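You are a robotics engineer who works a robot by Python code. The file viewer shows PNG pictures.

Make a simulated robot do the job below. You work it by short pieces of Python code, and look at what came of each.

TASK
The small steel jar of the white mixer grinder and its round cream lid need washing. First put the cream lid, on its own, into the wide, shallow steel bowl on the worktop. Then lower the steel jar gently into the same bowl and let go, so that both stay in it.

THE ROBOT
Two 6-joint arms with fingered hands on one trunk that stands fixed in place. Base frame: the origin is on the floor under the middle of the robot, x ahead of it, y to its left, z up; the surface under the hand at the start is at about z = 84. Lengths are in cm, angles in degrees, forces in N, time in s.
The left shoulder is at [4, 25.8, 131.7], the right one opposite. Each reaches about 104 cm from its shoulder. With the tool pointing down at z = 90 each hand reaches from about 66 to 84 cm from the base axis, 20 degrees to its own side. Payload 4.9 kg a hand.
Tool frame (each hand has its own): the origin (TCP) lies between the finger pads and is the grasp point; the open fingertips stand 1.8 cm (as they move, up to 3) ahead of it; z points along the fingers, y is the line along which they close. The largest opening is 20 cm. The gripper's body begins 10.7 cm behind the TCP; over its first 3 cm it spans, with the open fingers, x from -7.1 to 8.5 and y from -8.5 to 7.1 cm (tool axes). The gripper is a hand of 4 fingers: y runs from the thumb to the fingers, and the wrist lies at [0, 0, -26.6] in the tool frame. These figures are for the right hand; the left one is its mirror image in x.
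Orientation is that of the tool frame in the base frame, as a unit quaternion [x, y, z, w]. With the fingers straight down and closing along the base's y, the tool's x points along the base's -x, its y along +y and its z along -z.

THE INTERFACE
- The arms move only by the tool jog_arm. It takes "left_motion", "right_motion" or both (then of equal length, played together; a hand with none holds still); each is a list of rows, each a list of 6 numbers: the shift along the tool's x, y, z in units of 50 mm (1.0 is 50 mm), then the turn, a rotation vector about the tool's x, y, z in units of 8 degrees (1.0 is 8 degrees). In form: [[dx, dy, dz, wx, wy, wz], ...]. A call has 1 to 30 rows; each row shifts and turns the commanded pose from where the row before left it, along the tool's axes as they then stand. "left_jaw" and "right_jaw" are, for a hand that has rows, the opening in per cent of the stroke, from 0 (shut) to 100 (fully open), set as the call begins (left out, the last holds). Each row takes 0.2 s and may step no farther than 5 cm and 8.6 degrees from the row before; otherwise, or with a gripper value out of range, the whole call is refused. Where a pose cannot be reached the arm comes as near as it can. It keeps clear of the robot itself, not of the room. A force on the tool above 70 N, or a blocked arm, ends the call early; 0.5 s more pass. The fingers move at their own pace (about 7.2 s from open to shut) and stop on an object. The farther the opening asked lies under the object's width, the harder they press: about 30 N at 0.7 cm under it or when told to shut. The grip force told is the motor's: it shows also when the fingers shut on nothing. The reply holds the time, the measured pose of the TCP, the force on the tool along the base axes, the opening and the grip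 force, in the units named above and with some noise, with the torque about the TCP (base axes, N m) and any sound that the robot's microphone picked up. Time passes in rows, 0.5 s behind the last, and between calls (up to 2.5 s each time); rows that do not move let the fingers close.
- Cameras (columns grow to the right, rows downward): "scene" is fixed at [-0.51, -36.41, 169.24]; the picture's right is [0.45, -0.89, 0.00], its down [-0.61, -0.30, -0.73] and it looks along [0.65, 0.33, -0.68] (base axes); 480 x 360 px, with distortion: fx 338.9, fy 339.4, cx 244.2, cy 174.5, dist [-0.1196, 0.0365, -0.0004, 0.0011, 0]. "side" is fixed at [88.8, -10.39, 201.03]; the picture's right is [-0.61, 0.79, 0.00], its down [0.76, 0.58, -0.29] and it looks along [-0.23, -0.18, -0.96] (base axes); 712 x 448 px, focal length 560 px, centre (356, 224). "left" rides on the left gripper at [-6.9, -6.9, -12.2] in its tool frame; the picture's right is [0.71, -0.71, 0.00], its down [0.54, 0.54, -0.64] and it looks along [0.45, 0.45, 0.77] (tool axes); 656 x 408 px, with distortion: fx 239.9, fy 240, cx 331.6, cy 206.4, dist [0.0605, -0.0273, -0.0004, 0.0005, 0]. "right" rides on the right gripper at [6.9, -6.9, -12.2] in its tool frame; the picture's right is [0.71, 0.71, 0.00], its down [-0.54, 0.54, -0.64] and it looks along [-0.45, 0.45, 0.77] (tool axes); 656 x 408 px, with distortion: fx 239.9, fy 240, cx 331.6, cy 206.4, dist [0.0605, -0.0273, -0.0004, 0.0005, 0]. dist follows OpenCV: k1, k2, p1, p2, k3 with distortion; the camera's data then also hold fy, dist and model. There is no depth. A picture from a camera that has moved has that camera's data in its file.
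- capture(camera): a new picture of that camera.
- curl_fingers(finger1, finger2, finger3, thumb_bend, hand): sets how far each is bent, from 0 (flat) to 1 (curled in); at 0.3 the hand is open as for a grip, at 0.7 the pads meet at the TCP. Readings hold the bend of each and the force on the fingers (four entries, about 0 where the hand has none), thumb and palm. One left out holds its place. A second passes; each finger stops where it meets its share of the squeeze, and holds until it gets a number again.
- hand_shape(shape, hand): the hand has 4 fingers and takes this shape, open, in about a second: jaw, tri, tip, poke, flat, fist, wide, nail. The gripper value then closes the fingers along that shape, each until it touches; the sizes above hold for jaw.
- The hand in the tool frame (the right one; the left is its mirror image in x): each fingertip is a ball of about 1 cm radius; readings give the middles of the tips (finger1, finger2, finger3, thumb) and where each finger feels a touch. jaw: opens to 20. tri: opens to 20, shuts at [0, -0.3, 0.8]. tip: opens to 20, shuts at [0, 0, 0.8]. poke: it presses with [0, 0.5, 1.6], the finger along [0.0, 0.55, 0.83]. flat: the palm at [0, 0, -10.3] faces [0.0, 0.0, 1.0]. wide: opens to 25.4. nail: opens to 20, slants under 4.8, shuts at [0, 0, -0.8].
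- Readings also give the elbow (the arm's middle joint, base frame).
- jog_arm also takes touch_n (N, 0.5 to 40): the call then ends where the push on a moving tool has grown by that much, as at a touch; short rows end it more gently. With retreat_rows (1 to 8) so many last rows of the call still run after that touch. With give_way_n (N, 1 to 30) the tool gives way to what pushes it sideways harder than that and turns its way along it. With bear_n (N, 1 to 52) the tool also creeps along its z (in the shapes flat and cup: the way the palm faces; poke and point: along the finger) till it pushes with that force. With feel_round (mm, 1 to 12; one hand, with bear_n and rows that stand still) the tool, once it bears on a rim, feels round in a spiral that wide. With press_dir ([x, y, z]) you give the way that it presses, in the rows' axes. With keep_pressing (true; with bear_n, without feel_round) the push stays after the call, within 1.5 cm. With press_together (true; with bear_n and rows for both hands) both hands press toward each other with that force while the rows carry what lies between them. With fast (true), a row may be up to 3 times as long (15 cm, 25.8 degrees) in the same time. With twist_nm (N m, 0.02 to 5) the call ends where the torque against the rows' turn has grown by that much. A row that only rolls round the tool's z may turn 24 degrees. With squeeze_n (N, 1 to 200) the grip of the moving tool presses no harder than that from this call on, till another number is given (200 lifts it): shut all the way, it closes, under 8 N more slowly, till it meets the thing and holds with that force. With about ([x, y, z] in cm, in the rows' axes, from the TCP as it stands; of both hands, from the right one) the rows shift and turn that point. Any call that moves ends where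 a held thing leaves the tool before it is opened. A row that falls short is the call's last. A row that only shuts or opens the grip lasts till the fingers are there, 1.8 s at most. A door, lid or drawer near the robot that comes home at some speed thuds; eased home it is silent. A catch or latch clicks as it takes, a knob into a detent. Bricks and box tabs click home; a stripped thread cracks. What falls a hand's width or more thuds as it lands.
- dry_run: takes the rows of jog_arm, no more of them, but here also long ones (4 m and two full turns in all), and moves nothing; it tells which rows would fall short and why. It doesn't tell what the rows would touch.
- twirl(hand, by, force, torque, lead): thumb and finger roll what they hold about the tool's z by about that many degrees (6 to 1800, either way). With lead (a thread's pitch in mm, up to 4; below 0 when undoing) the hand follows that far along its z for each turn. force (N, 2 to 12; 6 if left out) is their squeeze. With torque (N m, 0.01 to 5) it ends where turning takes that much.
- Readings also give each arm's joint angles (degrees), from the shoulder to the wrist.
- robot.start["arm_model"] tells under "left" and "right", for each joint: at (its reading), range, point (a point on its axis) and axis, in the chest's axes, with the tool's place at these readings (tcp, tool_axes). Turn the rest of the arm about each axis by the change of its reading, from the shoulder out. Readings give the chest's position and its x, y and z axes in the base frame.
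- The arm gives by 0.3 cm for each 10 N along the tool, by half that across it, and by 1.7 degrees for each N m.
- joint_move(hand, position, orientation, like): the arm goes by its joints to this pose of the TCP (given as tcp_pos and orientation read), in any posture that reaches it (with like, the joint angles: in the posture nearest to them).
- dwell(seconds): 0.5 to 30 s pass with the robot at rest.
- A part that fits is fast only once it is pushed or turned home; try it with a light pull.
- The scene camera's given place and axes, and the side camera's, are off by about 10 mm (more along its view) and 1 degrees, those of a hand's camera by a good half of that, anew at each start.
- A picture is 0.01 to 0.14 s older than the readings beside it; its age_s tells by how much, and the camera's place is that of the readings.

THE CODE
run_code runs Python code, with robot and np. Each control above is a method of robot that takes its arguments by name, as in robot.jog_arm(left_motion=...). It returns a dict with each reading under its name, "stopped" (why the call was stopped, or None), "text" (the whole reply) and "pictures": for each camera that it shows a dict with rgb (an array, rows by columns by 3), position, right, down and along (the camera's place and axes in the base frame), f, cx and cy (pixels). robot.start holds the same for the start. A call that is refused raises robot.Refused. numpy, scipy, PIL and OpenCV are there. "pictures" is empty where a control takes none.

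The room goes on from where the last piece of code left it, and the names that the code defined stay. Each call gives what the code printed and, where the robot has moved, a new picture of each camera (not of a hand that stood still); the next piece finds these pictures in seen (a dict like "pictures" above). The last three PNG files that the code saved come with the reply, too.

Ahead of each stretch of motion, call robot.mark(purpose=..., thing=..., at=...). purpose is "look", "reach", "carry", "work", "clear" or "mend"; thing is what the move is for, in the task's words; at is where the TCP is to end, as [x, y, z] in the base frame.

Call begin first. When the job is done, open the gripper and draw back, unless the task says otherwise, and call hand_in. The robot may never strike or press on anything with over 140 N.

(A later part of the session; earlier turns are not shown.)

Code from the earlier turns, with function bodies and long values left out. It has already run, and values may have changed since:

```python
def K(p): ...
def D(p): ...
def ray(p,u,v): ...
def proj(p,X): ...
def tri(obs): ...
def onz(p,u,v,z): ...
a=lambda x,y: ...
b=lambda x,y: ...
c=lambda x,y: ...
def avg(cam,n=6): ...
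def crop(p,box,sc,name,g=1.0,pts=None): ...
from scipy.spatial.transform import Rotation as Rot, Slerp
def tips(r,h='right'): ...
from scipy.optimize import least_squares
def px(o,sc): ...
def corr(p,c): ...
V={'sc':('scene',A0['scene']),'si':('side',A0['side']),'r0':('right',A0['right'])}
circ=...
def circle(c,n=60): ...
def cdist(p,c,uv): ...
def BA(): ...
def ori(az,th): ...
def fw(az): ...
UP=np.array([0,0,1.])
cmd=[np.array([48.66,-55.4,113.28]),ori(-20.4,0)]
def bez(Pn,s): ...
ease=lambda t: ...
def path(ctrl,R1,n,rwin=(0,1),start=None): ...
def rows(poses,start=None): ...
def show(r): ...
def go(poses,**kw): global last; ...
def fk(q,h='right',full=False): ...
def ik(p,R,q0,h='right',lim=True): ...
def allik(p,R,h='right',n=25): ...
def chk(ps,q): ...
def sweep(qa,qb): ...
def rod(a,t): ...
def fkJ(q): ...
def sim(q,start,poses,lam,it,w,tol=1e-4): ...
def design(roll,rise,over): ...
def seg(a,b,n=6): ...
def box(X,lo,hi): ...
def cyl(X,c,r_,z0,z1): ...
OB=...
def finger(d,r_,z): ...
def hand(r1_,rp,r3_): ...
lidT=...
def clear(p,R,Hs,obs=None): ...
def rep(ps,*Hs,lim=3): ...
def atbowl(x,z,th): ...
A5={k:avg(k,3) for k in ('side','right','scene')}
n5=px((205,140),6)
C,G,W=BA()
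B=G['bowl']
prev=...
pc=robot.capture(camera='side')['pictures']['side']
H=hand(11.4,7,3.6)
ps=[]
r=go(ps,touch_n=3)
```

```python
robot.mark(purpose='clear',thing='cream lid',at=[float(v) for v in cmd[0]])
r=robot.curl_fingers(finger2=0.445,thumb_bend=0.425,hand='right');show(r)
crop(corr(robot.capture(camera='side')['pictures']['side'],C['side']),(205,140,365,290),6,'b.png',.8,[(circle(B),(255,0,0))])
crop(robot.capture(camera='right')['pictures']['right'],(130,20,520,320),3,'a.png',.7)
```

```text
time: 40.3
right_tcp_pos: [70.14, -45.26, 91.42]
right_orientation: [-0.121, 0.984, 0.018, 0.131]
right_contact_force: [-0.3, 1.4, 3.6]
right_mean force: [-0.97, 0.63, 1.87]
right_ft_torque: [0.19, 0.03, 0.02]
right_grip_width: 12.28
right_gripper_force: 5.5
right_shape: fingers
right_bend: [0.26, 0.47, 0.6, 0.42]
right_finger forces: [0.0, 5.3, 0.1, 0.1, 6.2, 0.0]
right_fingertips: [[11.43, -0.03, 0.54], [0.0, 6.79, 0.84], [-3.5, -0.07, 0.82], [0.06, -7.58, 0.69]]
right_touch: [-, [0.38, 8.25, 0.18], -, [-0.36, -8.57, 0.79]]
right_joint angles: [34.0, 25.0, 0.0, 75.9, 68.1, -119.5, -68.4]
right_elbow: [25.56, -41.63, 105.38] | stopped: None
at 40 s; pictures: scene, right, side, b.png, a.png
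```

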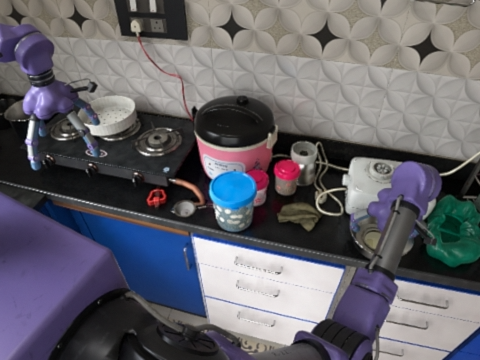

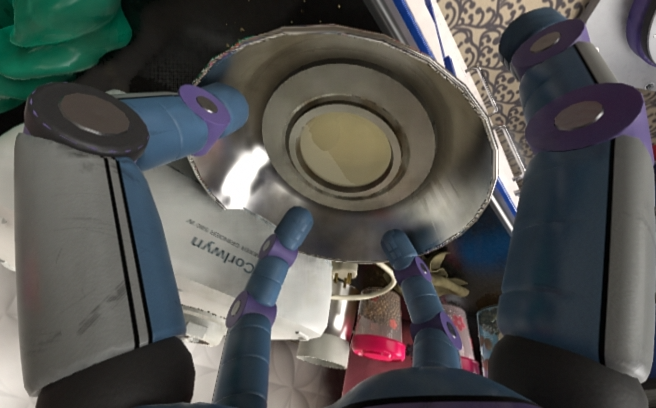

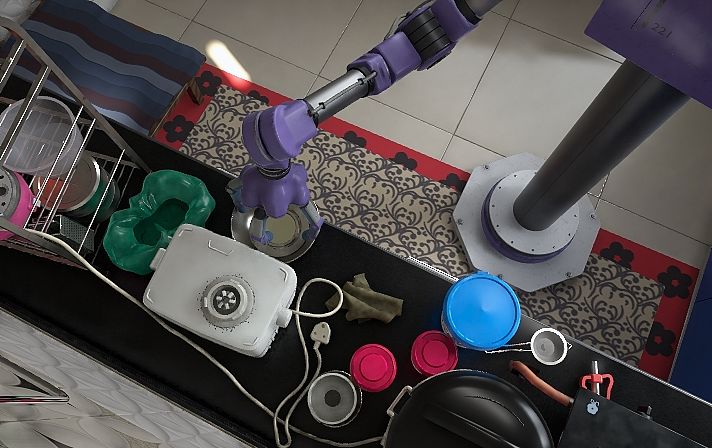

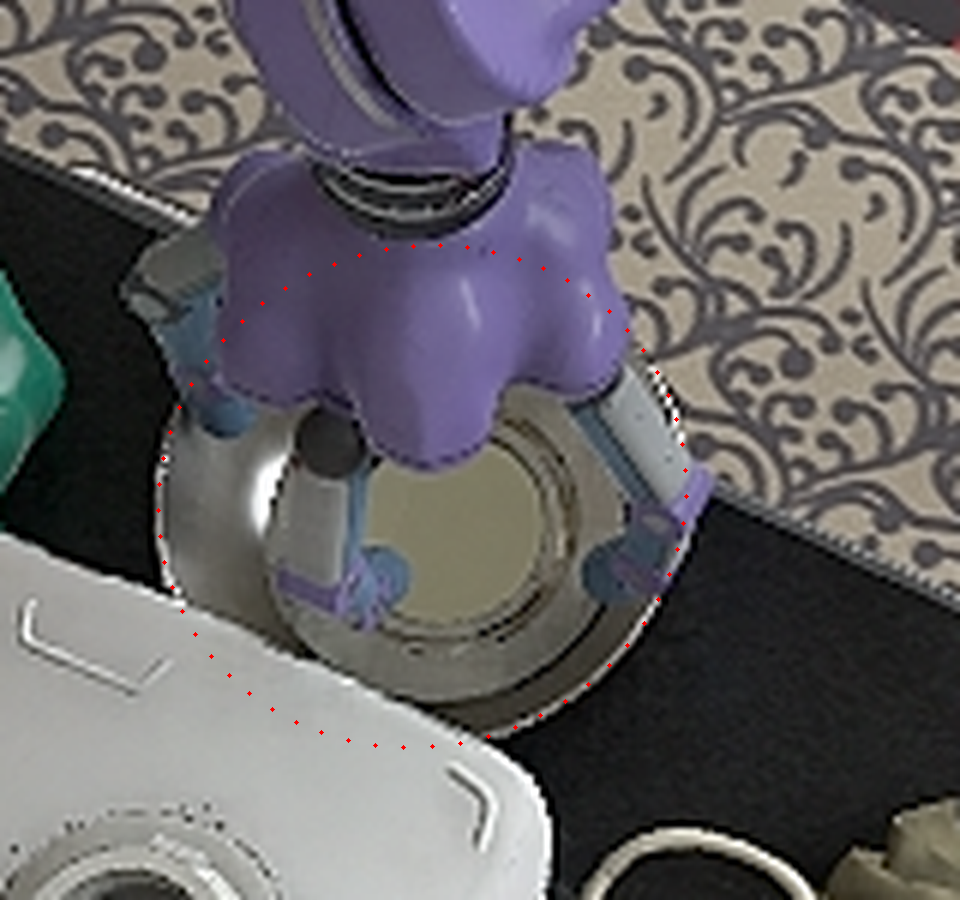

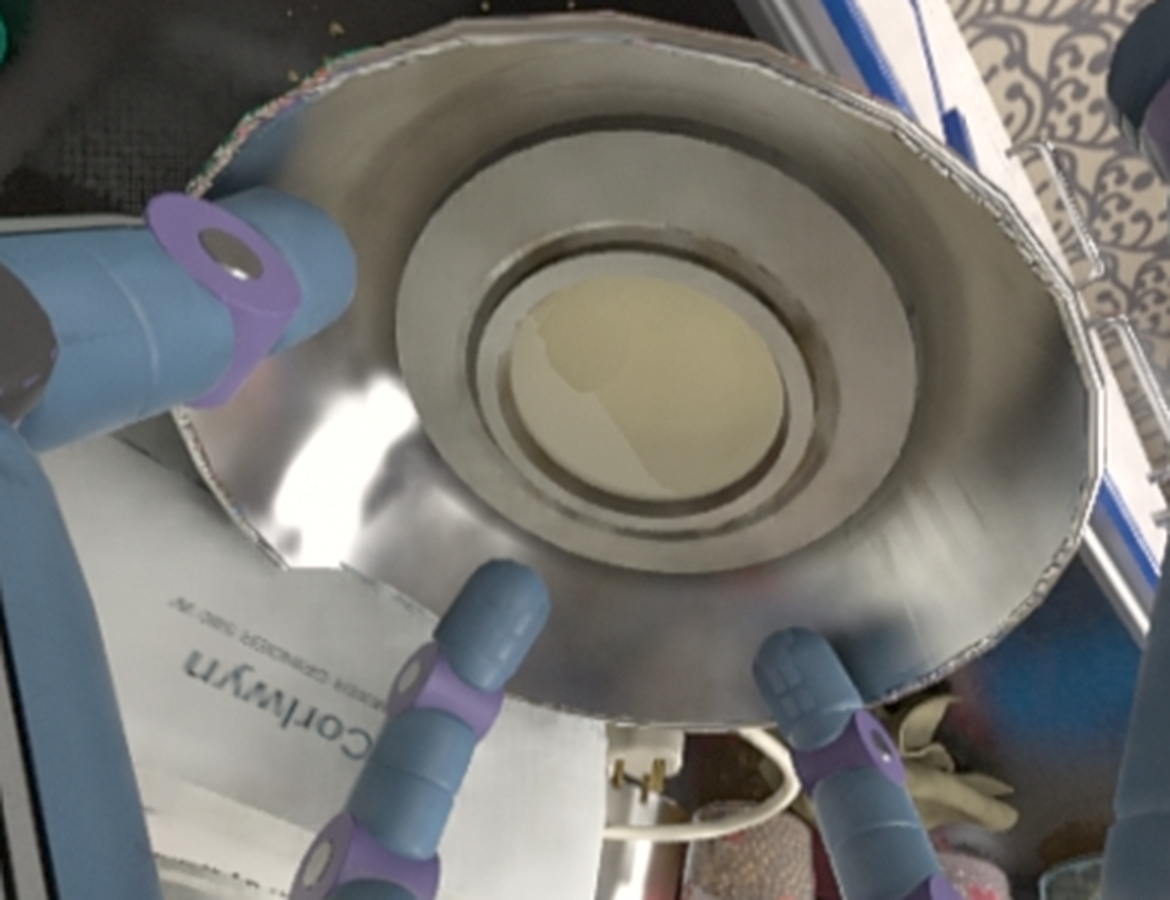

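```python
A6={k:avg(k,3) for k in ('side','right')}
V['s5']=('side',A5['side']);n6=px((280,330),7)
circ['ringtop'][1].extend([('s5',n6(*q)) for q in [(372,298),(539,480),(365,660),(194,480),(250,350),(490,352),(490,605),(243,606)]])
C,G,W=BA()
w6=corr(A6['right'],C['right']);s6=corr(A6['side'],C['side']);n7=px((130,20),3)
obs=[(w6,n7(*q)) for q in [(397,330),(440,215),(520,155),(620,130),(750,152),(860,235),(915,360),(880,480),(790,550),(680,574),(560,545),(450,465)]]+[(s6,n5(*q)) for q in [(268,560),(320,660),(440,705),(545,670),(560,420)]]
def c3(x,n=180): return Rot.from_rotvec([x[3],x[4],0]).apply(circle([0,0,0,6.47],n))+x[:3]
def rs(x): return [np.linalg.norm(proj(p,c3(x,1500))-uv,axis=1).min() for p,uv in obs]
s=least_squares(rs,[70.3,-45.4,86,0,0],loss='soft_l1',diff_step=None,x_scale=[1,1,1,.1,.1]);LB=s.x;print(LB[:3].round(2),np.degrees(LB[3:]).round(1),np.round(s.fun,1))
J=G['ringtop'];Rj=ori(28,33)
pj_=np.array([J[0],J[1],94.4])-Rj.apply([0,0,.8]);prej=pj_-3*fw(28)+5.5*UP
OB['jar']=lambda X:np.minimum(cyl(X,J[:2],4.25,84,96.3),cyl(X,J[:2],5.2,84,91))
rep([(prej,Rj),((prej+pj_)/2,Rj),(pj_,Rj)],hand(14,6.7,14),hand(11,6.7,7))
print(ik(pj_,Rj,[55,-4,0,40,33,-79,-92]),ik(pj_+[1,-.8,6],Rj,[55,-4,0,40,33,-79,-92]))
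```

```text
{'scene': array([0.46, 0.82, 1.65, 0.28, 0.11, 0.61]), 'side': array([-0.01, -0.1 ,  0.97,  0.66,  0.09,  0.3 ]), 'right': array([-0.18, -0.06,  0.3 , -0.23,  0.43,  0.07])} rms 0.7435564904643731 3.1574439348052663
lid [ 90.42 -14.55  96.59]
coupler [ 88.72 -40.62  98.53]
cl1 [ 66.8  -25.43  84.3 ]
cl2 [ 66.32 -15.39  84.74]
pink [ 81.3  -11.84  93.85]
blue [61.59 -2.11 98.09]
d1 [ 61.91 -39.02  79.18]
d2 [ 62.7  -43.36  78.82]
d3 [ 61.7  -38.87  11.18]
d4 [ 62.41 -43.55  11.54]
ha [ 81.28  -5.21 105.18]
hb [ 86.04  -5.63 105.16]
lidrim [ 90.32 -14.59  96.55   6.49]
bowl [ 70.33 -45.4   91.02   9.01]
jarbase [ 90.27 -14.6   84.06   5.5 ]
ring [ 90.01 -15.04  92.9    4.18]
ringtop [ 90.4  -14.62  96.31   4.33]
[ 70.34 -44.94  86.48] [1.6 0.5] [0.3 0.5 0.6 0.2 0.6 0.7 0.1 0.1 0.2 0.6 0.7 0.3 0.1 1.  1.5 1.9 3.2]
[ 87.4 -16.2 100.6] [{'cooker': 2.6}, {'cooker': 2.6}]
[ 88.7 -15.5  97.8] [{'pink': 2.1, 'cooker': 1.9, 'jar': 1.8}, {'pink': 2.1, 'cooker': 1.9, 'jar': 1.8}]
[ 90.  -14.8  95.1] [{'pink': 1.1, 'cooker': 1.3, 'plug': 1.7, 'jar': 1.5}, {'pink': 1.1, 'cooker': 1.3, 'plug': 2.4, 'jar': 1.5}]
(array([ 58.40523394,  -3.41978081,   0.        ,  39.72150566,  35.82584989, -80.95875915, -93.99710156]), np.float64(8.864790635089442e-14)) (array([ 63.19856925,  -2.76066822,   0.        ,  39.50207269,  38.35933274, -86.69126533, -91.11569103]), np.float64(2.1360640885844923e-11))
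at 40 s; pictures: none, as the robot has not moved
```

```python
AJ=26;Rj=ori(AJ,32)
pj_=np.array([90.38,-14.62,94.5])-Rj.apply([0,0,.8]);prej=pj_-3*fw(AJ)+5.5*UP
cmd[:]=[np.array([70.2,-45.3,91.2]),ori(14,15.2)]
pu=cmd[0]+[-1.5,1,10.5];Ru=ori(15,20)
ps1=path([cmd[0]+5*UP,pu],Ru,6,(.3,1))
ps2=path([pu+[1,8,7],np.array([78,-22,108.]),prej],Rj,18,(0,.8),start=[pu,Ru])
rep(ps1,hand(11.4,6.5,3.5));print();rep(ps2,hand(11.4,6.7,3.5),hand(14,6.7,14),hand(12,6.7,9))
dr=robot.dry_run(right_motion=rows(ps1+ps2+[(pj_,Rj)]))['text'].split('\n')[0];print(dr)
mn=min(min(clear(p,R,H).values()) for p,R in ps2 for H in (hand(14,6.7,14),hand(12,6.7,9)))
assert 'every' in dr and mn>1.5
robot.mark(purpose='clear',thing='cream lid',at=[float(v) for v in pu])
r=robot.curl_fingers(finger2=0.48,thumb_bend=0.48,hand='right');show(r)
if max(r['right_finger forces'])<2:
    r=go(ps1)
    robot.mark(purpose='reach',thing='steel jar',at=[float(v) for v in pj_])
    if not r['stopped']: r=go(ps2,right_jaw=57)
```

```text
[ 70.2 -45.3  91.9] [{'bowl': 1.0, 'mixer': 1.1}]
[ 70.1 -45.2  93.8] [{'bowl': 1.2, 'mixer': 1.5}]
[ 69.8 -45.   96.3] [{'bowl': 1.8, 'mixer': 2.4}]
[ 69.4 -44.8  98.9] [{}]
[ 68.9 -44.4 100.9] [{}]
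[ 68.7 -44.3 101.7] [{}]

[ 68.7 -44.1 101.9] [{}, {}, {}]
[ 68.8 -43.5 102.4] [{}, {}, {}]
[ 69.  -42.4 103.1] [{}, {}, {}]
[ 69.4 -41.  104. ] [{}, {}, {}]
[ 70.  -39.2 104.8] [{}, {}, {}]
[ 70.8 -37.1 105.6] [{}, {}, {}]
[ 71.9 -34.7 106.2] [{}, {}, {}]
[ 73.3 -32.1 106.5] [{}, {}, {}]
[ 74.9 -29.4 106.6] [{}, {}, {}]
[ 76.6 -26.8 106.3] [{}, {}, {}]
[ 78.5 -24.3 105.8] [{}, {}, {}]
[ 80.4 -22.1 105. ] [{}, {}, {}]
[ 82.2 -20.2 104.1] [{}, {}, {}]
[ 83.8 -18.7 103.1] [{}, {}, {}]
[ 85.3 -17.6 102.2] [{}, {}, {}]
[ 86.3 -16.8 101.4] [{}, {}, {}]
[ 87.1 -16.3 100.9] [{'cooker': 2.5}, {'cooker': 2.5}, {'cooker': 2.5}]
[ 87.3 -16.1 100.7] [{'cooker': 2.4}, {'cooker': 2.4}, {'cooker': 2.4}]
every row is in reach
time: 41.2
right_tcp_pos: [70.1, -45.31, 91.29]
right_orientation: [-0.122, 0.984, 0.016, 0.13]
right_contact_force: [-0.9, 0.4, -0.8]
right_mean force: [0.07, 0.38, 0.63]
right_ft_torque: [-0.02, 0.02, -0.04]
right_grip_width: 11.89
right_gripper_force: 0.1
right_shape: fingers
right_bend: [0.26, 0.48, 0.6, 0.47]
right_finger forces: [0.2, 0.1, 0.0, 0.0, 0.1, 0.0]
right_fingertips: [[11.43, -0.03, 0.54], [0.07, 6.31, 0.87], [-3.5, -0.07, 0.82], [0.01, -6.92, 0.8]]
right_joint angles: [33.9, 24.9, 0.0, 76.0, 67.7, -119.3, -68.5]
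right_elbow: [25.67, -41.64, 105.52] | stopped: None
time: 42.9
right_tcp_pos: [68.61, -44.24, 101.69]
right_orientation: [-0.128, 0.977, 0.023, 0.17]
right_contact_force: [-0.2, -0.6, -0.7]
right_ft_torque: [0.0, -0.01, 0.01]
right_grip_width: 11.89
right_gripper_force: 0.1
right_shape: fingers
right_bend: [0.26, 0.48, 0.6, 0.47]
right_finger forces: [0.0, 0.0, 0.0, 0.1, 0.0, 0.1]
right_fingertips: [[11.43, -0.03, 0.54], [0.07, 6.31, 0.87], [-3.5, -0.07, 0.82], [0.06, -6.83, 0.74]]
right_joint angles: [35.0, 29.8, 0.0, 88.4, 83.2, -132.0, -55.3]
right_elbow: [25.3, -44.63, 106.89]
right joints allow a turn about the tool's z of: [220.0, -110.0] | stopped: None
time: 46.7
right_tcp_pos: [87.19, -16.21, 100.69]
right_orientation: [-0.215, 0.937, 0.063, 0.268]
right_contact_force: [-0.2, 0.0, 0.1]
right_ft_torque: [0.02, 0.02, -0.01]
right_grip_width: 11.39
right_gripper_force: 0.0
right_shape: tip
right_bend: [0.0, 0.47, 0.0, 0.47]
right_finger forces: [0.0, 0.0, 0.1, 0.0, 0.1, 0.1]
right_fingertips: [[14.55, -0.02, -1.34], [-0.01, 6.72, 0.81], [-14.62, 0.03, -1.46], [0.0, -6.71, 0.74]]
right_joint angles: [54.6, -3.1, 0.0, 55.3, 40.3, -96.7, -83.5]
right_elbow: [36.38, -23.71, 112.74]
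right joints allow a turn about the tool's z of: [250.0, -80.0] | stopped: None
at 47 s; pictures: scene, right, side
```

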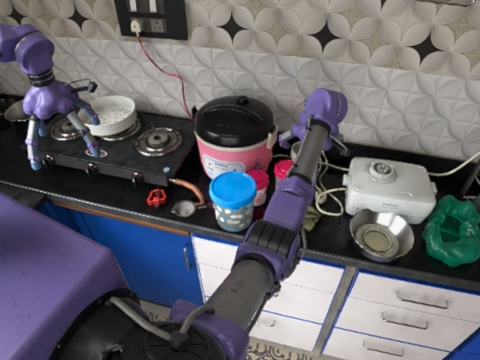

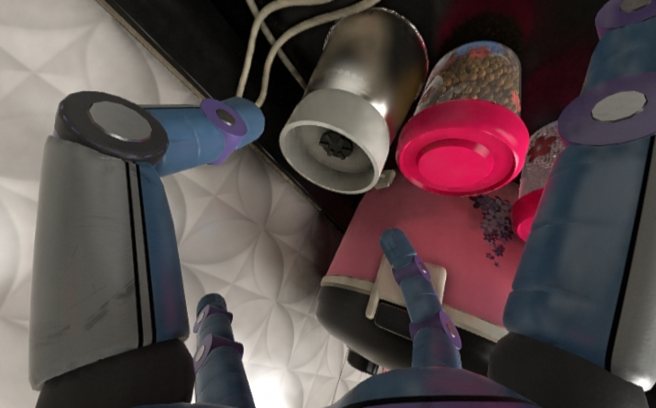

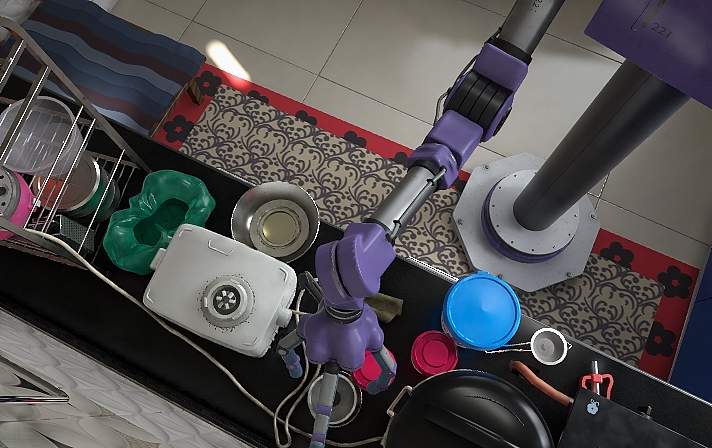

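```python
A7={k:avg(k,3) for k in ('side','right')}
ov=[(circle([90.38,-14.62,96.3,4.33]),(255,0,0)),(circle([90.38,-14.62,84.05,5.5]),(0,255,0)),(circle([81.3,-11.85,91.7,4.25]),(255,255,0)),(circle([81.3,-11.85,93.8,4.25]),(0,0,255)),(tips(r),(0,255,255))]
crop(corr(A7['right'],C['right']),(220,0,540,280),4,'a.png',.7,ov)
ps=path([pj_-.8*fw(AJ)+2.5*UP,pj_],Rj,7);rep(ps,hand(14.5,6.7,14.5))
```

```text
[ 87.5 -16.  100.3] [{'cooker': 2.3}]
[ 88.  -15.8  99.5] [{'cooker': 2.0, 'jar': 2.8}]
[ 88.7 -15.5  98.4] [{'pink': 2.7, 'cooker': 1.7, 'jar': 2.0}]
[ 89.2 -15.2  97.2] [{'pink': 2.0, 'cooker': 1.4, 'jar': 1.5}]
[ 89.7 -15.   96.2] [{'pink': 1.6, 'cooker': 1.2, 'plug': 2.8, 'jar': 1.4}]
[ 89.9 -14.8  95.5] [{'pink': 1.5, 'cooker': 1.1, 'plug': 2.4, 'jar': 1.4}]
[ 90.  -14.8  95.2] [{'pink': 1.4, 'cooker': 1.1, 'plug': 2.3, 'jar': 1.4}]
at 47 s; pictures: a.png
```

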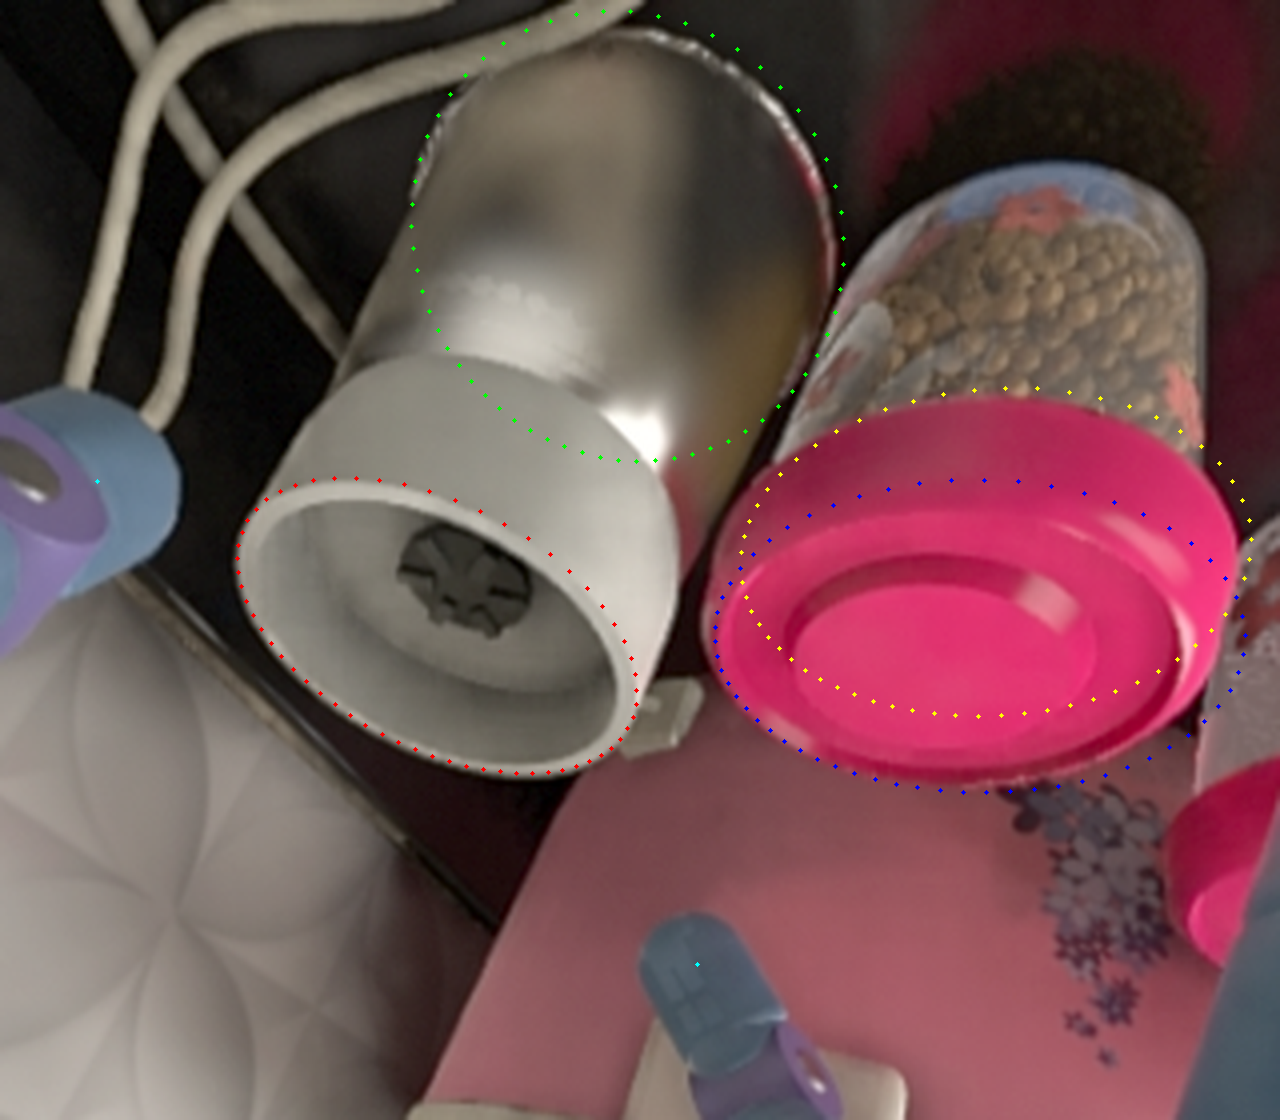

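```python
robot.mark(purpose='reach',thing='steel jar',at=[float(v) for v in pj_])
pj_=pj_+[.08,0,0]
r=go(path([pj_-.8*fw(AJ)+2.5*UP,pj_],Rj,7))
if not r['stopped'] and max(r['right_finger forces'])<1:
    r=go([(pj_,Rj)]*9,right_jaw=32,squeeze_n=20)
```

```text
time: 48.6
right_tcp_pos: [90.0, -14.81, 94.99]
right_orientation: [-0.215, 0.937, 0.063, 0.268]
right_contact_force: [1.1, -0.1, 0.2]
right_ft_torque: [-0.01, -0.01, -0.01]
right_grip_width: 11.39
right_gripper_force: 0.0
right_shape: tip
right_bend: [0.0, 0.47, 0.0, 0.47]
right_finger forces: [0.0, 0.0, 0.0, 0.1, 0.0, 0.0]
right_fingertips: [[14.55, -0.02, -1.34], [-0.01, 6.72, 0.81], [-14.62, 0.03, -1.46], [0.0, -6.71, 0.74]]
right_joint angles: [59.0, -3.9, 0.0, 38.8, 34.1, -81.1, -91.2]
right_elbow: [37.64, -23.2, 115.63]
right joints allow a turn about the tool's z of: [260.0, -80.0] | stopped: None
time: 51.3
right_tcp_pos: [90.0, -14.78, 94.94]
right_orientation: [-0.215, 0.937, 0.063, 0.268]
right_contact_force: [-0.4, 0.2, -0.8]
right_mean force: [0.16, -0.13, 0.07]
right_ft_torque: [-0.02, 0.02, 0.0]
right_grip_width: 7.87
right_gripper_force: 19.6
right_shape: tip
right_bend: [0.26, 0.55, 0.27, 0.54]
right_finger forces: [0.0, 18.9, 0.0, 0.0, 18.9, 0.0]
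right_fingertips: [[11.59, 0.07, 0.6], [-0.09, 4.87, 0.78], [-11.52, 0.0, 0.61], [-0.05, -4.76, 0.77]]
right_touch: [-, [0.0, 4.21, 0.8], -, [-0.08, -4.16, 0.77]]
right_joint angles: [59.0, -4.0, 0.0, 38.7, 34.0, -81.1, -91.2]
right_elbow: [37.58, -23.35, 115.39]
right joints allow a turn about the tool's z of: [260.0, -80.0] | stopped: None
at 51 s; pictures: scene, right, side
```

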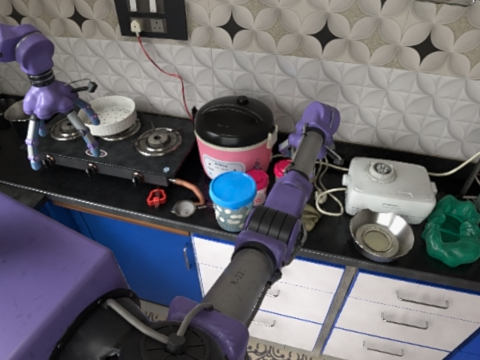

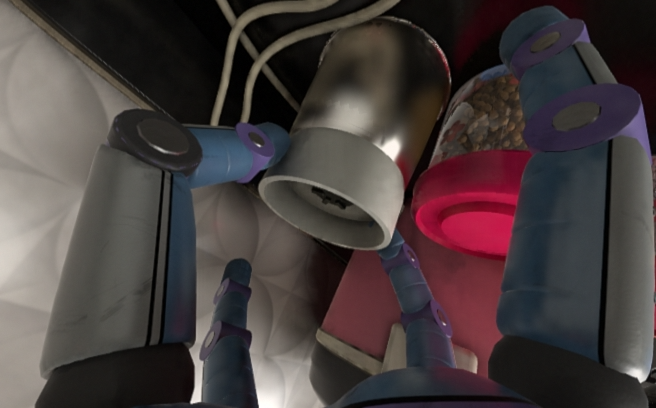

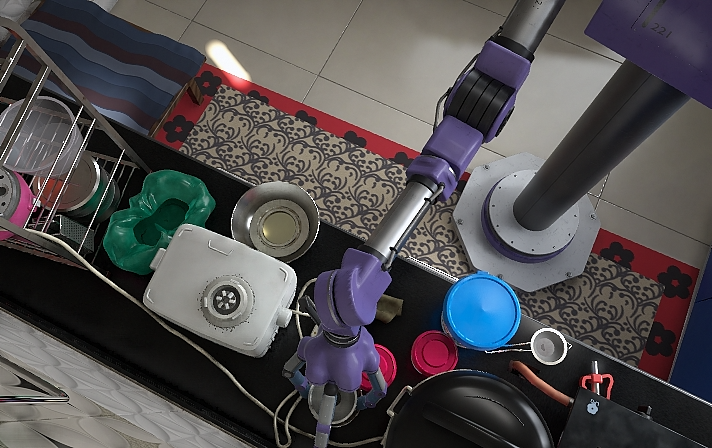

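```python
r=robot.curl_fingers(finger1=0.0,hand='right');show(r)
cmd[:]=[np.array([90.0,-14.79,94.96]),Rj]
jc=np.array([90.4,-14.62,0])
jarT=np.vstack([np.c_[Rj.inv().apply(circle([jc[0],jc[1],z,r_],30)-cmd[0]),np.full(30,.2)] for z,r_ in [(84.25,5.3),(87,5.0),(90,4.7),(93,4.2),(96.1,4.15)]])
OB.pop('jar')
Rp=ori(14,32);botT=Rj.inv().apply(jc+84.05*UP-cmd[0])
place=np.array([70.3,-45.15,86.5])-Rp.apply(botT);above=place+2.0*UP;print(place)
from scipy.interpolate import CubicSpline
def spline(way,R1,n,rwin=(0,1)):
    Wp=np.array([cmd[0]]+way,float);u=np.r_[0,np.cumsum(np.linalg.norm(np.diff(Wp,axis=0),axis=1))];cs=CubicSpline(u/u[-1],Wp,bc_type='natural');sl=Slerp([0,1],Rot.concatenate([cmd[1],R1]))
    return [(cs(float(ease(i/n))),sl(float(ease((i/n-rwin[0])/(rwin[1]-rwin[0]))))) for i in range(1,n+1)]
ps=spline([[90.15,-15,97],[90.3,-17.2,102],[87.5,-21.5,107.3],[80,-29,109.5],[71.5,-39,109],above+[-1.3,-.1,6],above+[-.3,0,2],above],Rp,30,(.3,.8))
rep(ps,hand(13,4.85,11.5),jarT)
rep([(place,Rp)],hand(r['right_fingertips'][0][0],4.85,11.5),hand(14.5,6.7,14.5),jarT)
print(robot.dry_run(right_motion=rows(ps))['text'].split('\n')[0],chk(ps,np.array(r['right_joint angles']))[::4].round(0))
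```

```text
time: 52.8
right_tcp_pos: [90.01, -14.79, 94.94]
right_orientation: [-0.215, 0.937, 0.063, 0.268]
right_contact_force: [-0.6, -0.6, -0.2]
right_mean force: [0.1, 0.15, 0.03]
right_ft_torque: [-0.02, 0.04, 0.02]
right_grip_width: 13.17
right_gripper_force: 19.0
right_shape: fingers
right_bend: [0.11, 0.55, 0.27, 0.54]
right_finger forces: [0.0, 18.8, 0.0, 0.0, 18.8, 0.1]
right_fingertips: [[13.73, 0.06, -0.84], [-0.09, 4.87, 0.78], [-11.52, 0.0, 0.61], [-0.05, -4.76, 0.77]]
right_touch: [-, [0.0, 4.09, 0.82], -, [0.03, -4.2, 0.84]]
right_joint angles: [59.1, -4.0, 0.0, 38.7, 34.0, -81.1, -91.2]
right_elbow: [37.58, -23.35, 115.39] | stopped: None
[ 69.87339597 -45.23312042  97.41      ]
[ 90.  -14.8  95.1] [{'pink': 1.3, 'cooker': 1.6, 'plug': 2.1}, {'counter': 0.2, 'pink': -0.2}]
[ 90.  -14.8  95.6] [{'pink': 1.7, 'cooker': 1.6, 'plug': 2.3}, {'counter': 0.7, 'pink': -0.2}]
[ 90.1 -14.9  96.4] [{'pink': 2.2, 'cooker': 1.7, 'plug': 2.6}, {'counter': 1.5, 'pink': -0.1}]
[ 90.2 -15.1  97.5] [{'pink': 2.8, 'cooker': 1.9}, {'counter': 2.6, 'pink': 0.0}]
[ 90.3 -15.5  98.8] [{'cooker': 2.3}, {'pink': 0.3}]
[ 90.4 -16.2 100.2] [{}, {'pink': 0.6}]
[ 90.3 -17.1 101.8] [{}, {'pink': 0.9}]
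[ 90.  -18.1 103.5] [{}, {'pink': 1.1}]
[ 89.2 -19.4 105.1] [{}, {'pink': 1.4}]
[ 88.2 -20.7 106.6] [{}, {'pink': 2.3}]
[ 86.8 -22.3 107.8] [{}, {'mixer': 2.3}]
[ 85.1 -24.  108.7] [{}, {'mixer': 1.4}]
[ 83.3 -25.8 109.1] [{}, {'mixer': 1.3}]
[ 81.4 -27.6 109.4] [{}, {'mixer': 1.6}]
[ 79.5 -29.5 109.5] [{}, {'mixer': 1.7}]
[ 77.7 -31.3 109.6] [{}, {'mixer': 1.8}]
[ 76.  -33.1 109.7] [{}, {'mixer': 1.9}]
[ 74.3 -35.  109.6] [{}, {'mixer': 1.8}]
[ 72.8 -37.  109.4] [{}, {'mixer': 1.5}]
[ 71.3 -39.3 108.9] [{}, {'mixer': 1.1}]
[ 70.  -41.6 108.3] [{}, {'mixer': 1.1}]
[ 69.1 -43.6 107.4] [{}, {'mixer': 2.4}]
[ 68.6 -44.9 106.3] [{}, {}]
[ 68.7 -45.4 104.9] [{}, {}]
[ 69.1 -45.4 103.3] [{}, {'bowl': 2.9, 'mixer': 2.8}]
[ 69.4 -45.3 102. ] [{}, {'bowl': 2.8, 'mixer': 2.4}]
[ 69.7 -45.2 100.9] [{}, {'bowl': 2.6, 'mixer': 2.1}]
[ 69.8 -45.2 100.1] [{'bowl': 2.6}, {'bowl': 2.4, 'mixer': 2.0}]
[ 69.9 -45.2  99.6] [{'bowl': 2.3}, {'bowl': 2.3, 'mixer': 2.0}]
[ 69.9 -45.2  99.4] [{'bowl': 2.2}, {'bowl': 2.3, 'mixer': 2.0}]
[ 69.9 -45.2  97.4] [{'bowl': 2.6}, {}, {'bowl': 1.3, 'mixer': 2.0, 'counter': 2.5}]
every row is in reach [[  59.   -4.    0.   39.   34.  -81.  -91.    0.]
 [  61.   -3.    0.   41.   36.  -86.  -89.    0.]
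 [  61.   -0.    0.   50.   43.  -98.  -84.    0.]
 [  53.    6.    0.   71.   57. -116.  -73.    0.]
 [  43.   17.    0.   88.   72. -126.  -60.    0.]
 [  34.   33.    0.   97.   83. -121.  -56.    0.]
 [  27.   39.    0.   96.   81. -109.  -63.    0.]
 [  25.   37.    0.   93.   77. -104.  -68.    0.]]
at 53 s; pictures: scene, right, side
```

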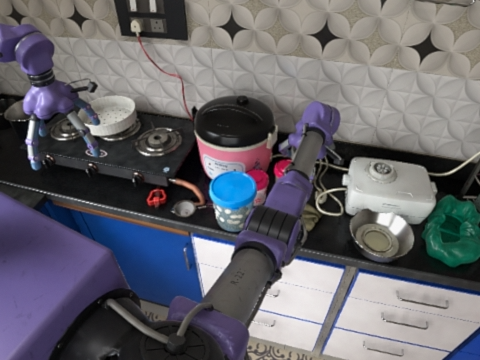

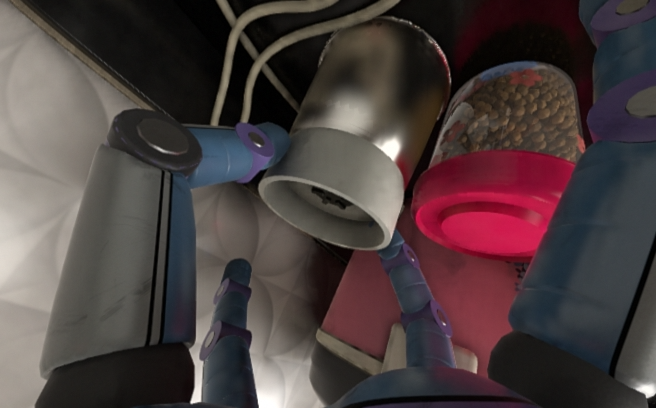

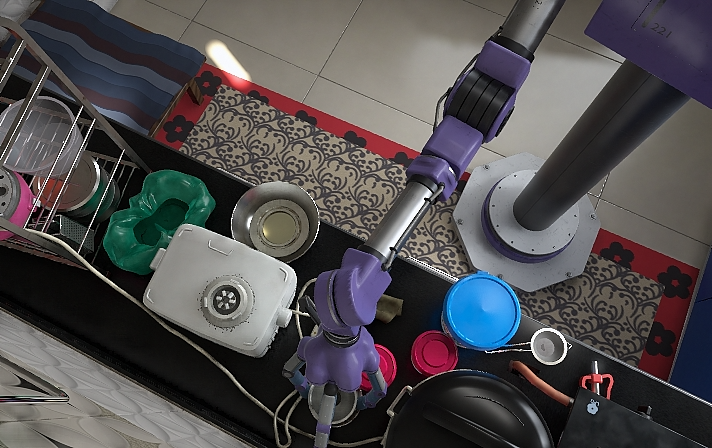

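```python
ps=spline([[90.3,-15,97],[90.9,-17.2,102],[88.3,-21.3,108],[80,-28.5,111],[71,-38.5,110],above+[-1.3,-.1,6],above+[-.3,0,2],above],Rp,30,(.3,.8))
rep(ps[:22:2],hand(13.7,4.85,11.5),jarT)
dr=robot.dry_run(right_motion=rows(ps))['text'].split('\n')[0];assert 'every' in dr
robot.mark(purpose='carry',thing='steel jar',at=[float(v) for v in place])
r=go(ps)
A8={k:avg(k,3) for k in ('side','right')}
Rt=Rot.from_quat(r['right_orientation']);pt=np.array(r['right_tcp_pos'])
ov=[(circle(G['bowl']),(255,0,0)),(c3(LB,60),(0,255,255)),(pt+Rt.apply(jarT[:30,:3]),(0,255,0)),(pt+Rt.apply(jarT[-30:,:3]),(0,255,0))]
crop(corr(A8['right'],C['right']),(220,0,540,280),4,'a.png',.7,ov)
crop(corr(A8['side'],C['side']),(205,140,365,290),6,'b.png',.8,ov)
```

```text
[ 90.  -14.8  95.1] [{'pink': 1.3, 'cooker': 1.6, 'plug': 2.2}, {'counter': 0.2, 'pink': -0.2}]
[ 90.2 -14.9  96.5] [{'pink': 2.3, 'cooker': 1.7, 'plug': 2.6}, {'counter': 1.6, 'pink': 0.0}]
[ 90.6 -15.6  98.9] [{'cooker': 2.4}, {'pink': 0.6}]
[ 90.9 -17.2 102. ] [{}, {'pink': 1.5}]
[ 90.  -19.4 105.6] [{}, {'pink': 2.0}]
[ 87.4 -22.1 108.8] [{}, {'mixer': 2.6}]
[ 83.7 -25.5 110.4] [{}, {'mixer': 2.6}]
[ 79.4 -29.  111.1] [{}, {}]
[ 75.5 -32.6 111.1] [{}, {}]
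[ 72.1 -36.7 110.5] [{}, {'mixer': 2.7}]
[ 69.6 -41.4 109. ] [{}, {'mixer': 1.8}]
time: 59.3
right_tcp_pos: [69.97, -45.28, 99.66]
right_orientation: [-0.118, 0.955, 0.033, 0.271]
right_contact_force: [0.3, -0.1, -3.0]
right_ft_torque: [-0.02, -0.01, 0.0]
right_grip_width: 13.17
right_gripper_force: 19.2
right_shape: fingers
right_bend: [0.11, 0.55, 0.26, 0.54]
right_finger forces: [0.0, 18.8, 0.0, 0.0, 18.7, 0.1]
right_fingertips: [[13.85, -0.06, -0.76], [-0.09, 4.87, 0.78], [-11.52, 0.0, 0.61], [-0.05, -4.76, 0.77]]
right_touch: [-, [-0.05, 4.29, 0.77], -, [-0.04, -4.28, 0.81]]
right_joint angles: [25.6, 36.4, 0.0, 92.7, 76.7, -104.9, -67.9]
right_elbow: [19.77, -48.23, 105.98]
right joints allow a turn about the tool's z of: [240.0, -100.0] | stopped: None
at 59 s; pictures: scene, right, side, a.png, b.png
```

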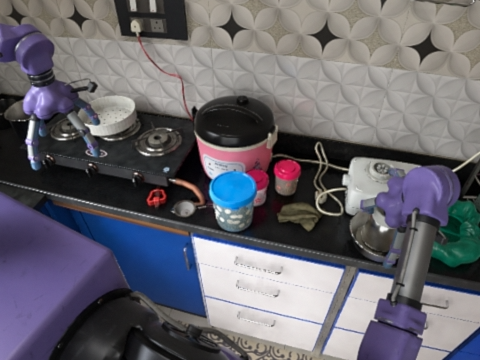

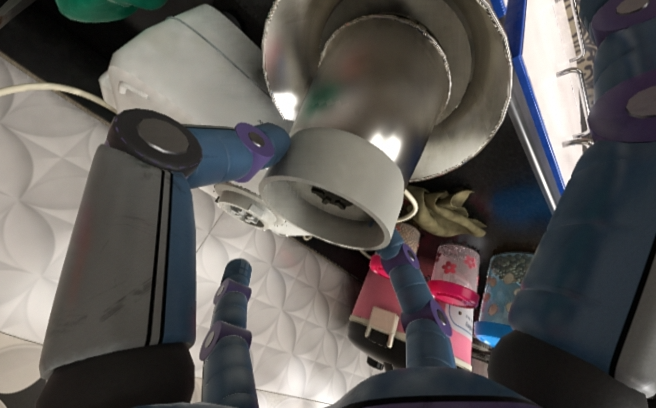

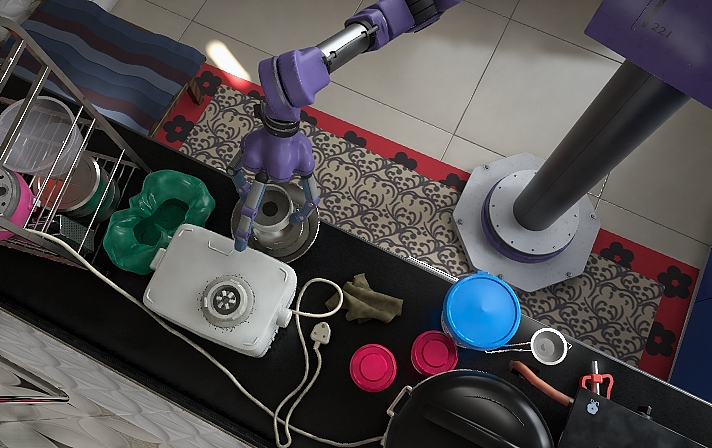

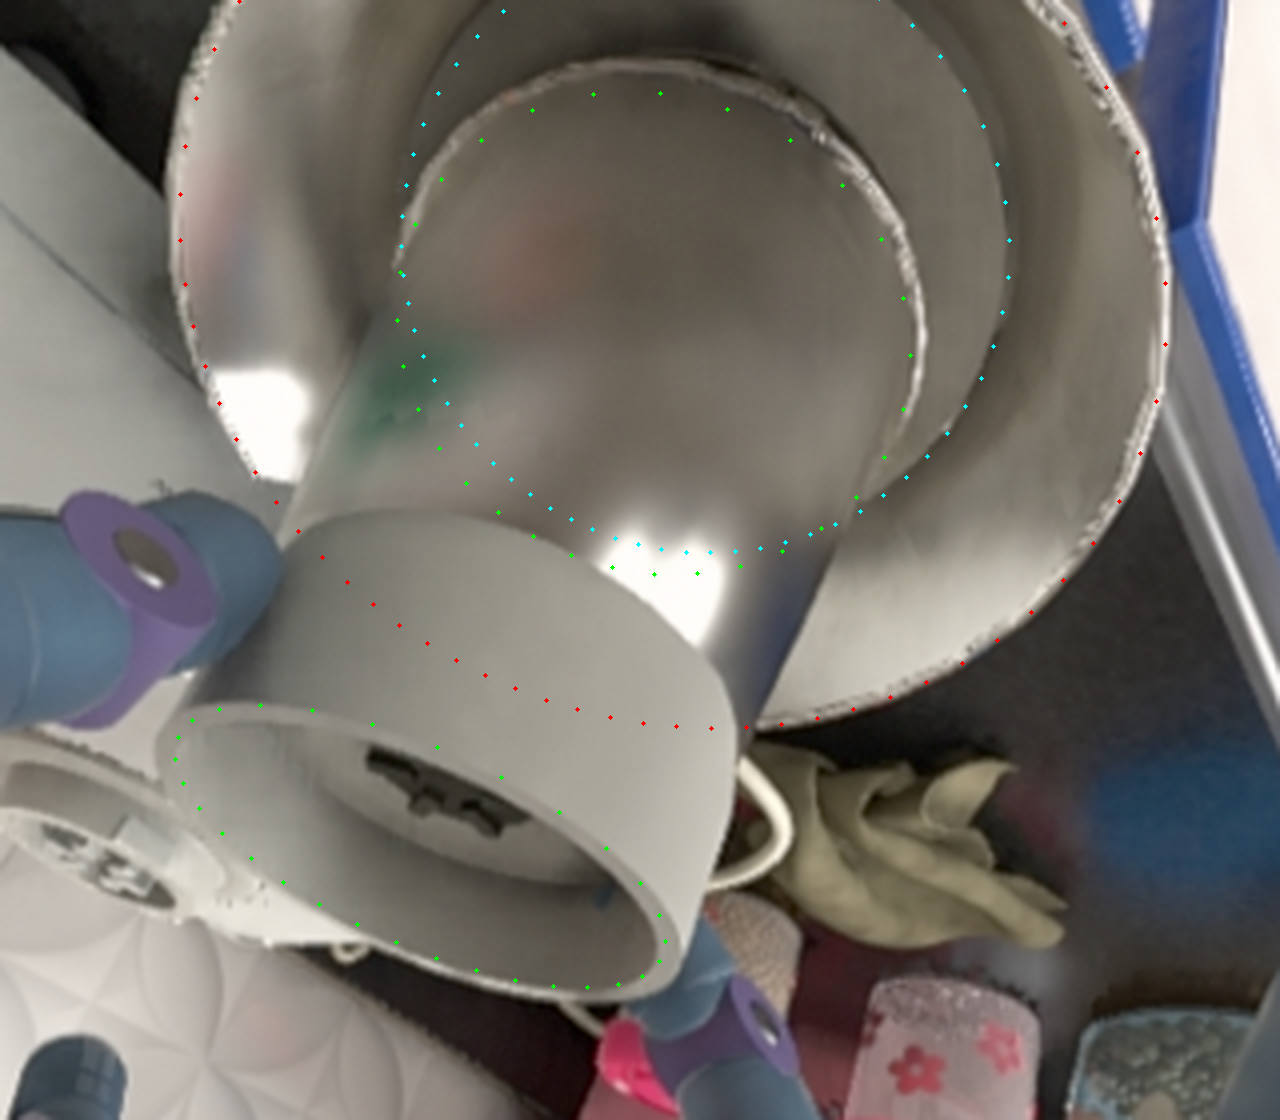

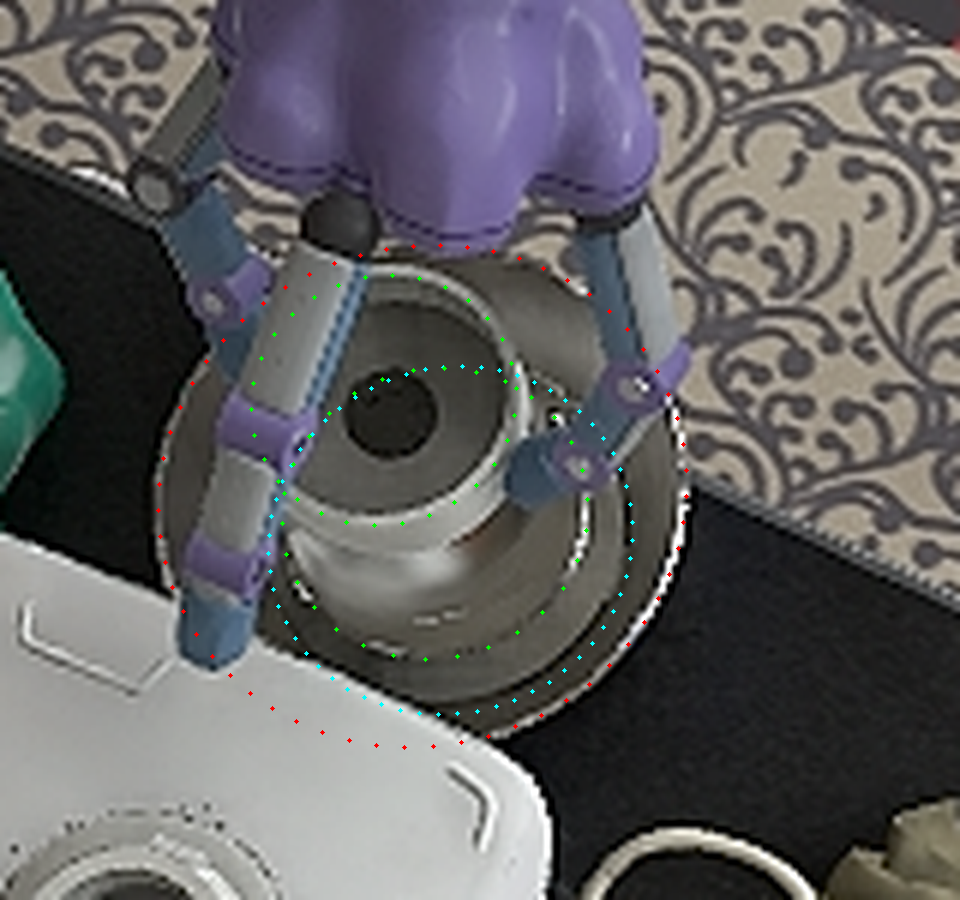

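```python
c0=cmd[0].copy()
dz=np.cumsum([.3,.4,.4,.3,.25,.2,.15,.15,.15,.15,.15,.15,.15,.15,.15])
r=go([(c0-d*UP,Rp) for d in dz],touch_n=3.5)
r=robot.dwell(seconds=.5);show(r)
```

```text
time: 61.3
right_tcp_pos: [69.94, -45.45, 97.91]
right_orientation: [-0.118, 0.955, 0.033, 0.271]
right_contact_force: [0.2, -1.3, -2.5]
right_ft_torque: [0.01, 0.03, -0.04]
right_grip_width: 13.17
right_gripper_force: 18.5
right_shape: fingers
right_bend: [0.11, 0.55, 0.26, 0.54]
right_finger forces: [0.0, 18.7, 0.0, 0.0, 18.9, 0.0]
right_fingertips: [[13.85, -0.06, -0.76], [-0.09, 4.85, 0.8], [-11.52, 0.0, 0.61], [-0.05, -4.76, 0.77]]
right_touch: [-, [-0.16, 4.21, 0.78], -, [0.02, -4.24, 0.78]]
right_joint angles: [24.5, 35.7, 0.0, 91.9, 75.1, -102.7, -69.6]
right_elbow: [19.54, -47.57, 105.33]
right joints allow a turn about the tool's z of: [240.0, -100.0]
stopped in row 8 (right hand): the force on the tool changed by as much as was asked; the commanded pose now lies on the row's line, as far along as the tool got | stopped: stopped in row 8 (right hand): the force on the tool changed by as much as was asked; the commanded pose now lies on the row's line, as far along as the tool got
time: 61.8
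right_tcp_pos: [69.95, -45.44, 97.92]
right_orientation: [-0.118, 0.955, 0.033, 0.271]
right_contact_force: [0.7, -0.1, -2.2]
right_mean force: [0.18, 0.13, -2.41]
right_ft_torque: [0.03, 0.02, 0.01]
right_grip_width: 13.17
right_gripper_force: 19.0
right_shape: fingers
right_bend: [0.11, 0.55, 0.26, 0.54]
right_finger forces: [0.0, 18.7, 0.1, 0.1, 18.8, 0.0]
right_fingertips: [[13.85, -0.06, -0.76], [0.03, 4.87, 0.78], [-11.52, 0.0, 0.61], [-0.05, -4.76, 0.77]]
right_touch: [-, [0.04, 4.24, 0.78], -, [0.0, -4.17, 0.79]]
right_joint angles: [24.5, 35.7, 0.0, 92.0, 75.0, -102.6, -69.6]
right_elbow: [19.54, -47.57, 105.33] | stopped: None
at 62 s; pictures: scene, right, side
```

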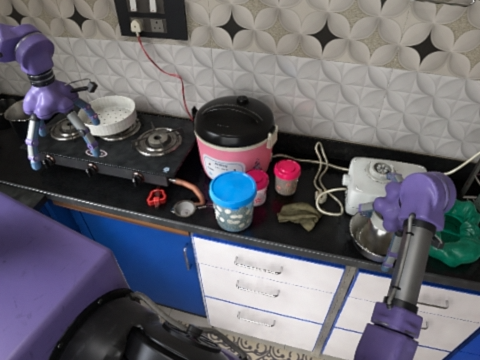

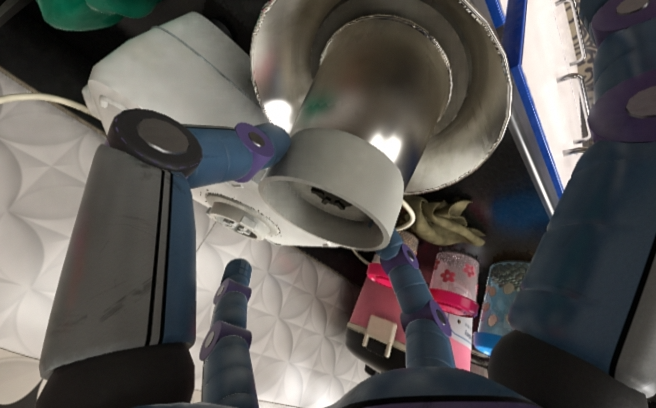

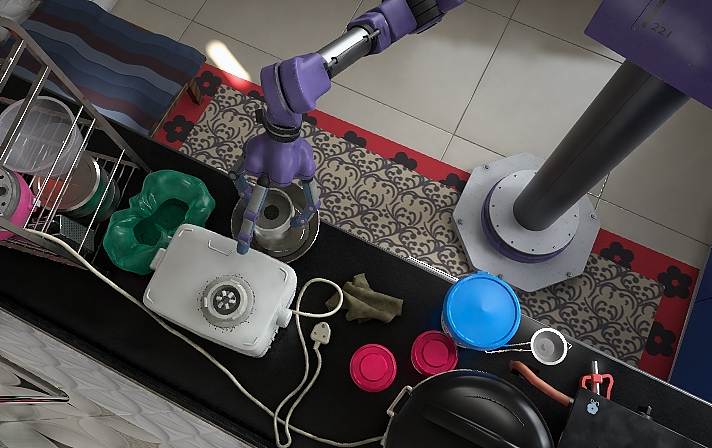

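```python
for i in range(4):
    c0=cmd[0].copy();R_=cmd[1]
    r=go([(c0-d*UP,R_) for d in (.1,.2,.25,.25,.25,.25)])
    if r['stopped'] or r['right_mean force'][2]>.3: break
```

```text
time: 63.0
right_tcp_pos: [70.1, -45.31, 97.79]
right_orientation: [-0.118, 0.955, 0.033, 0.271]
right_contact_force: [-0.9, -0.6, 1.3]
right_mean force: [0.39, -1.37, 0.79]
right_ft_torque: [0.05, 0.02, 0.02]
right_grip_width: 13.17
right_gripper_force: 18.8
right_shape: fingers
right_bend: [0.11, 0.55, 0.26, 0.54]
right_finger forces: [0.0, 18.5, 0.1, 0.0, 19.5, 0.1]
right_fingertips: [[13.85, -0.06, -0.76], [-0.07, 4.97, 0.78], [-11.52, 0.0, 0.61], [-0.05, -4.76, 0.77]]
right_touch: [-, [-0.06, 4.19, 0.79], -, [-0.04, -4.18, 0.73]]
right_joint angles: [24.6, 35.5, 0.0, 91.7, 74.8, -102.5, -69.8]
right_elbow: [19.59, -47.59, 105.34]
right joints allow a turn about the tool's z of: [240.0, -100.0] | stopped: None
at 63 s; pictures: scene, side
```

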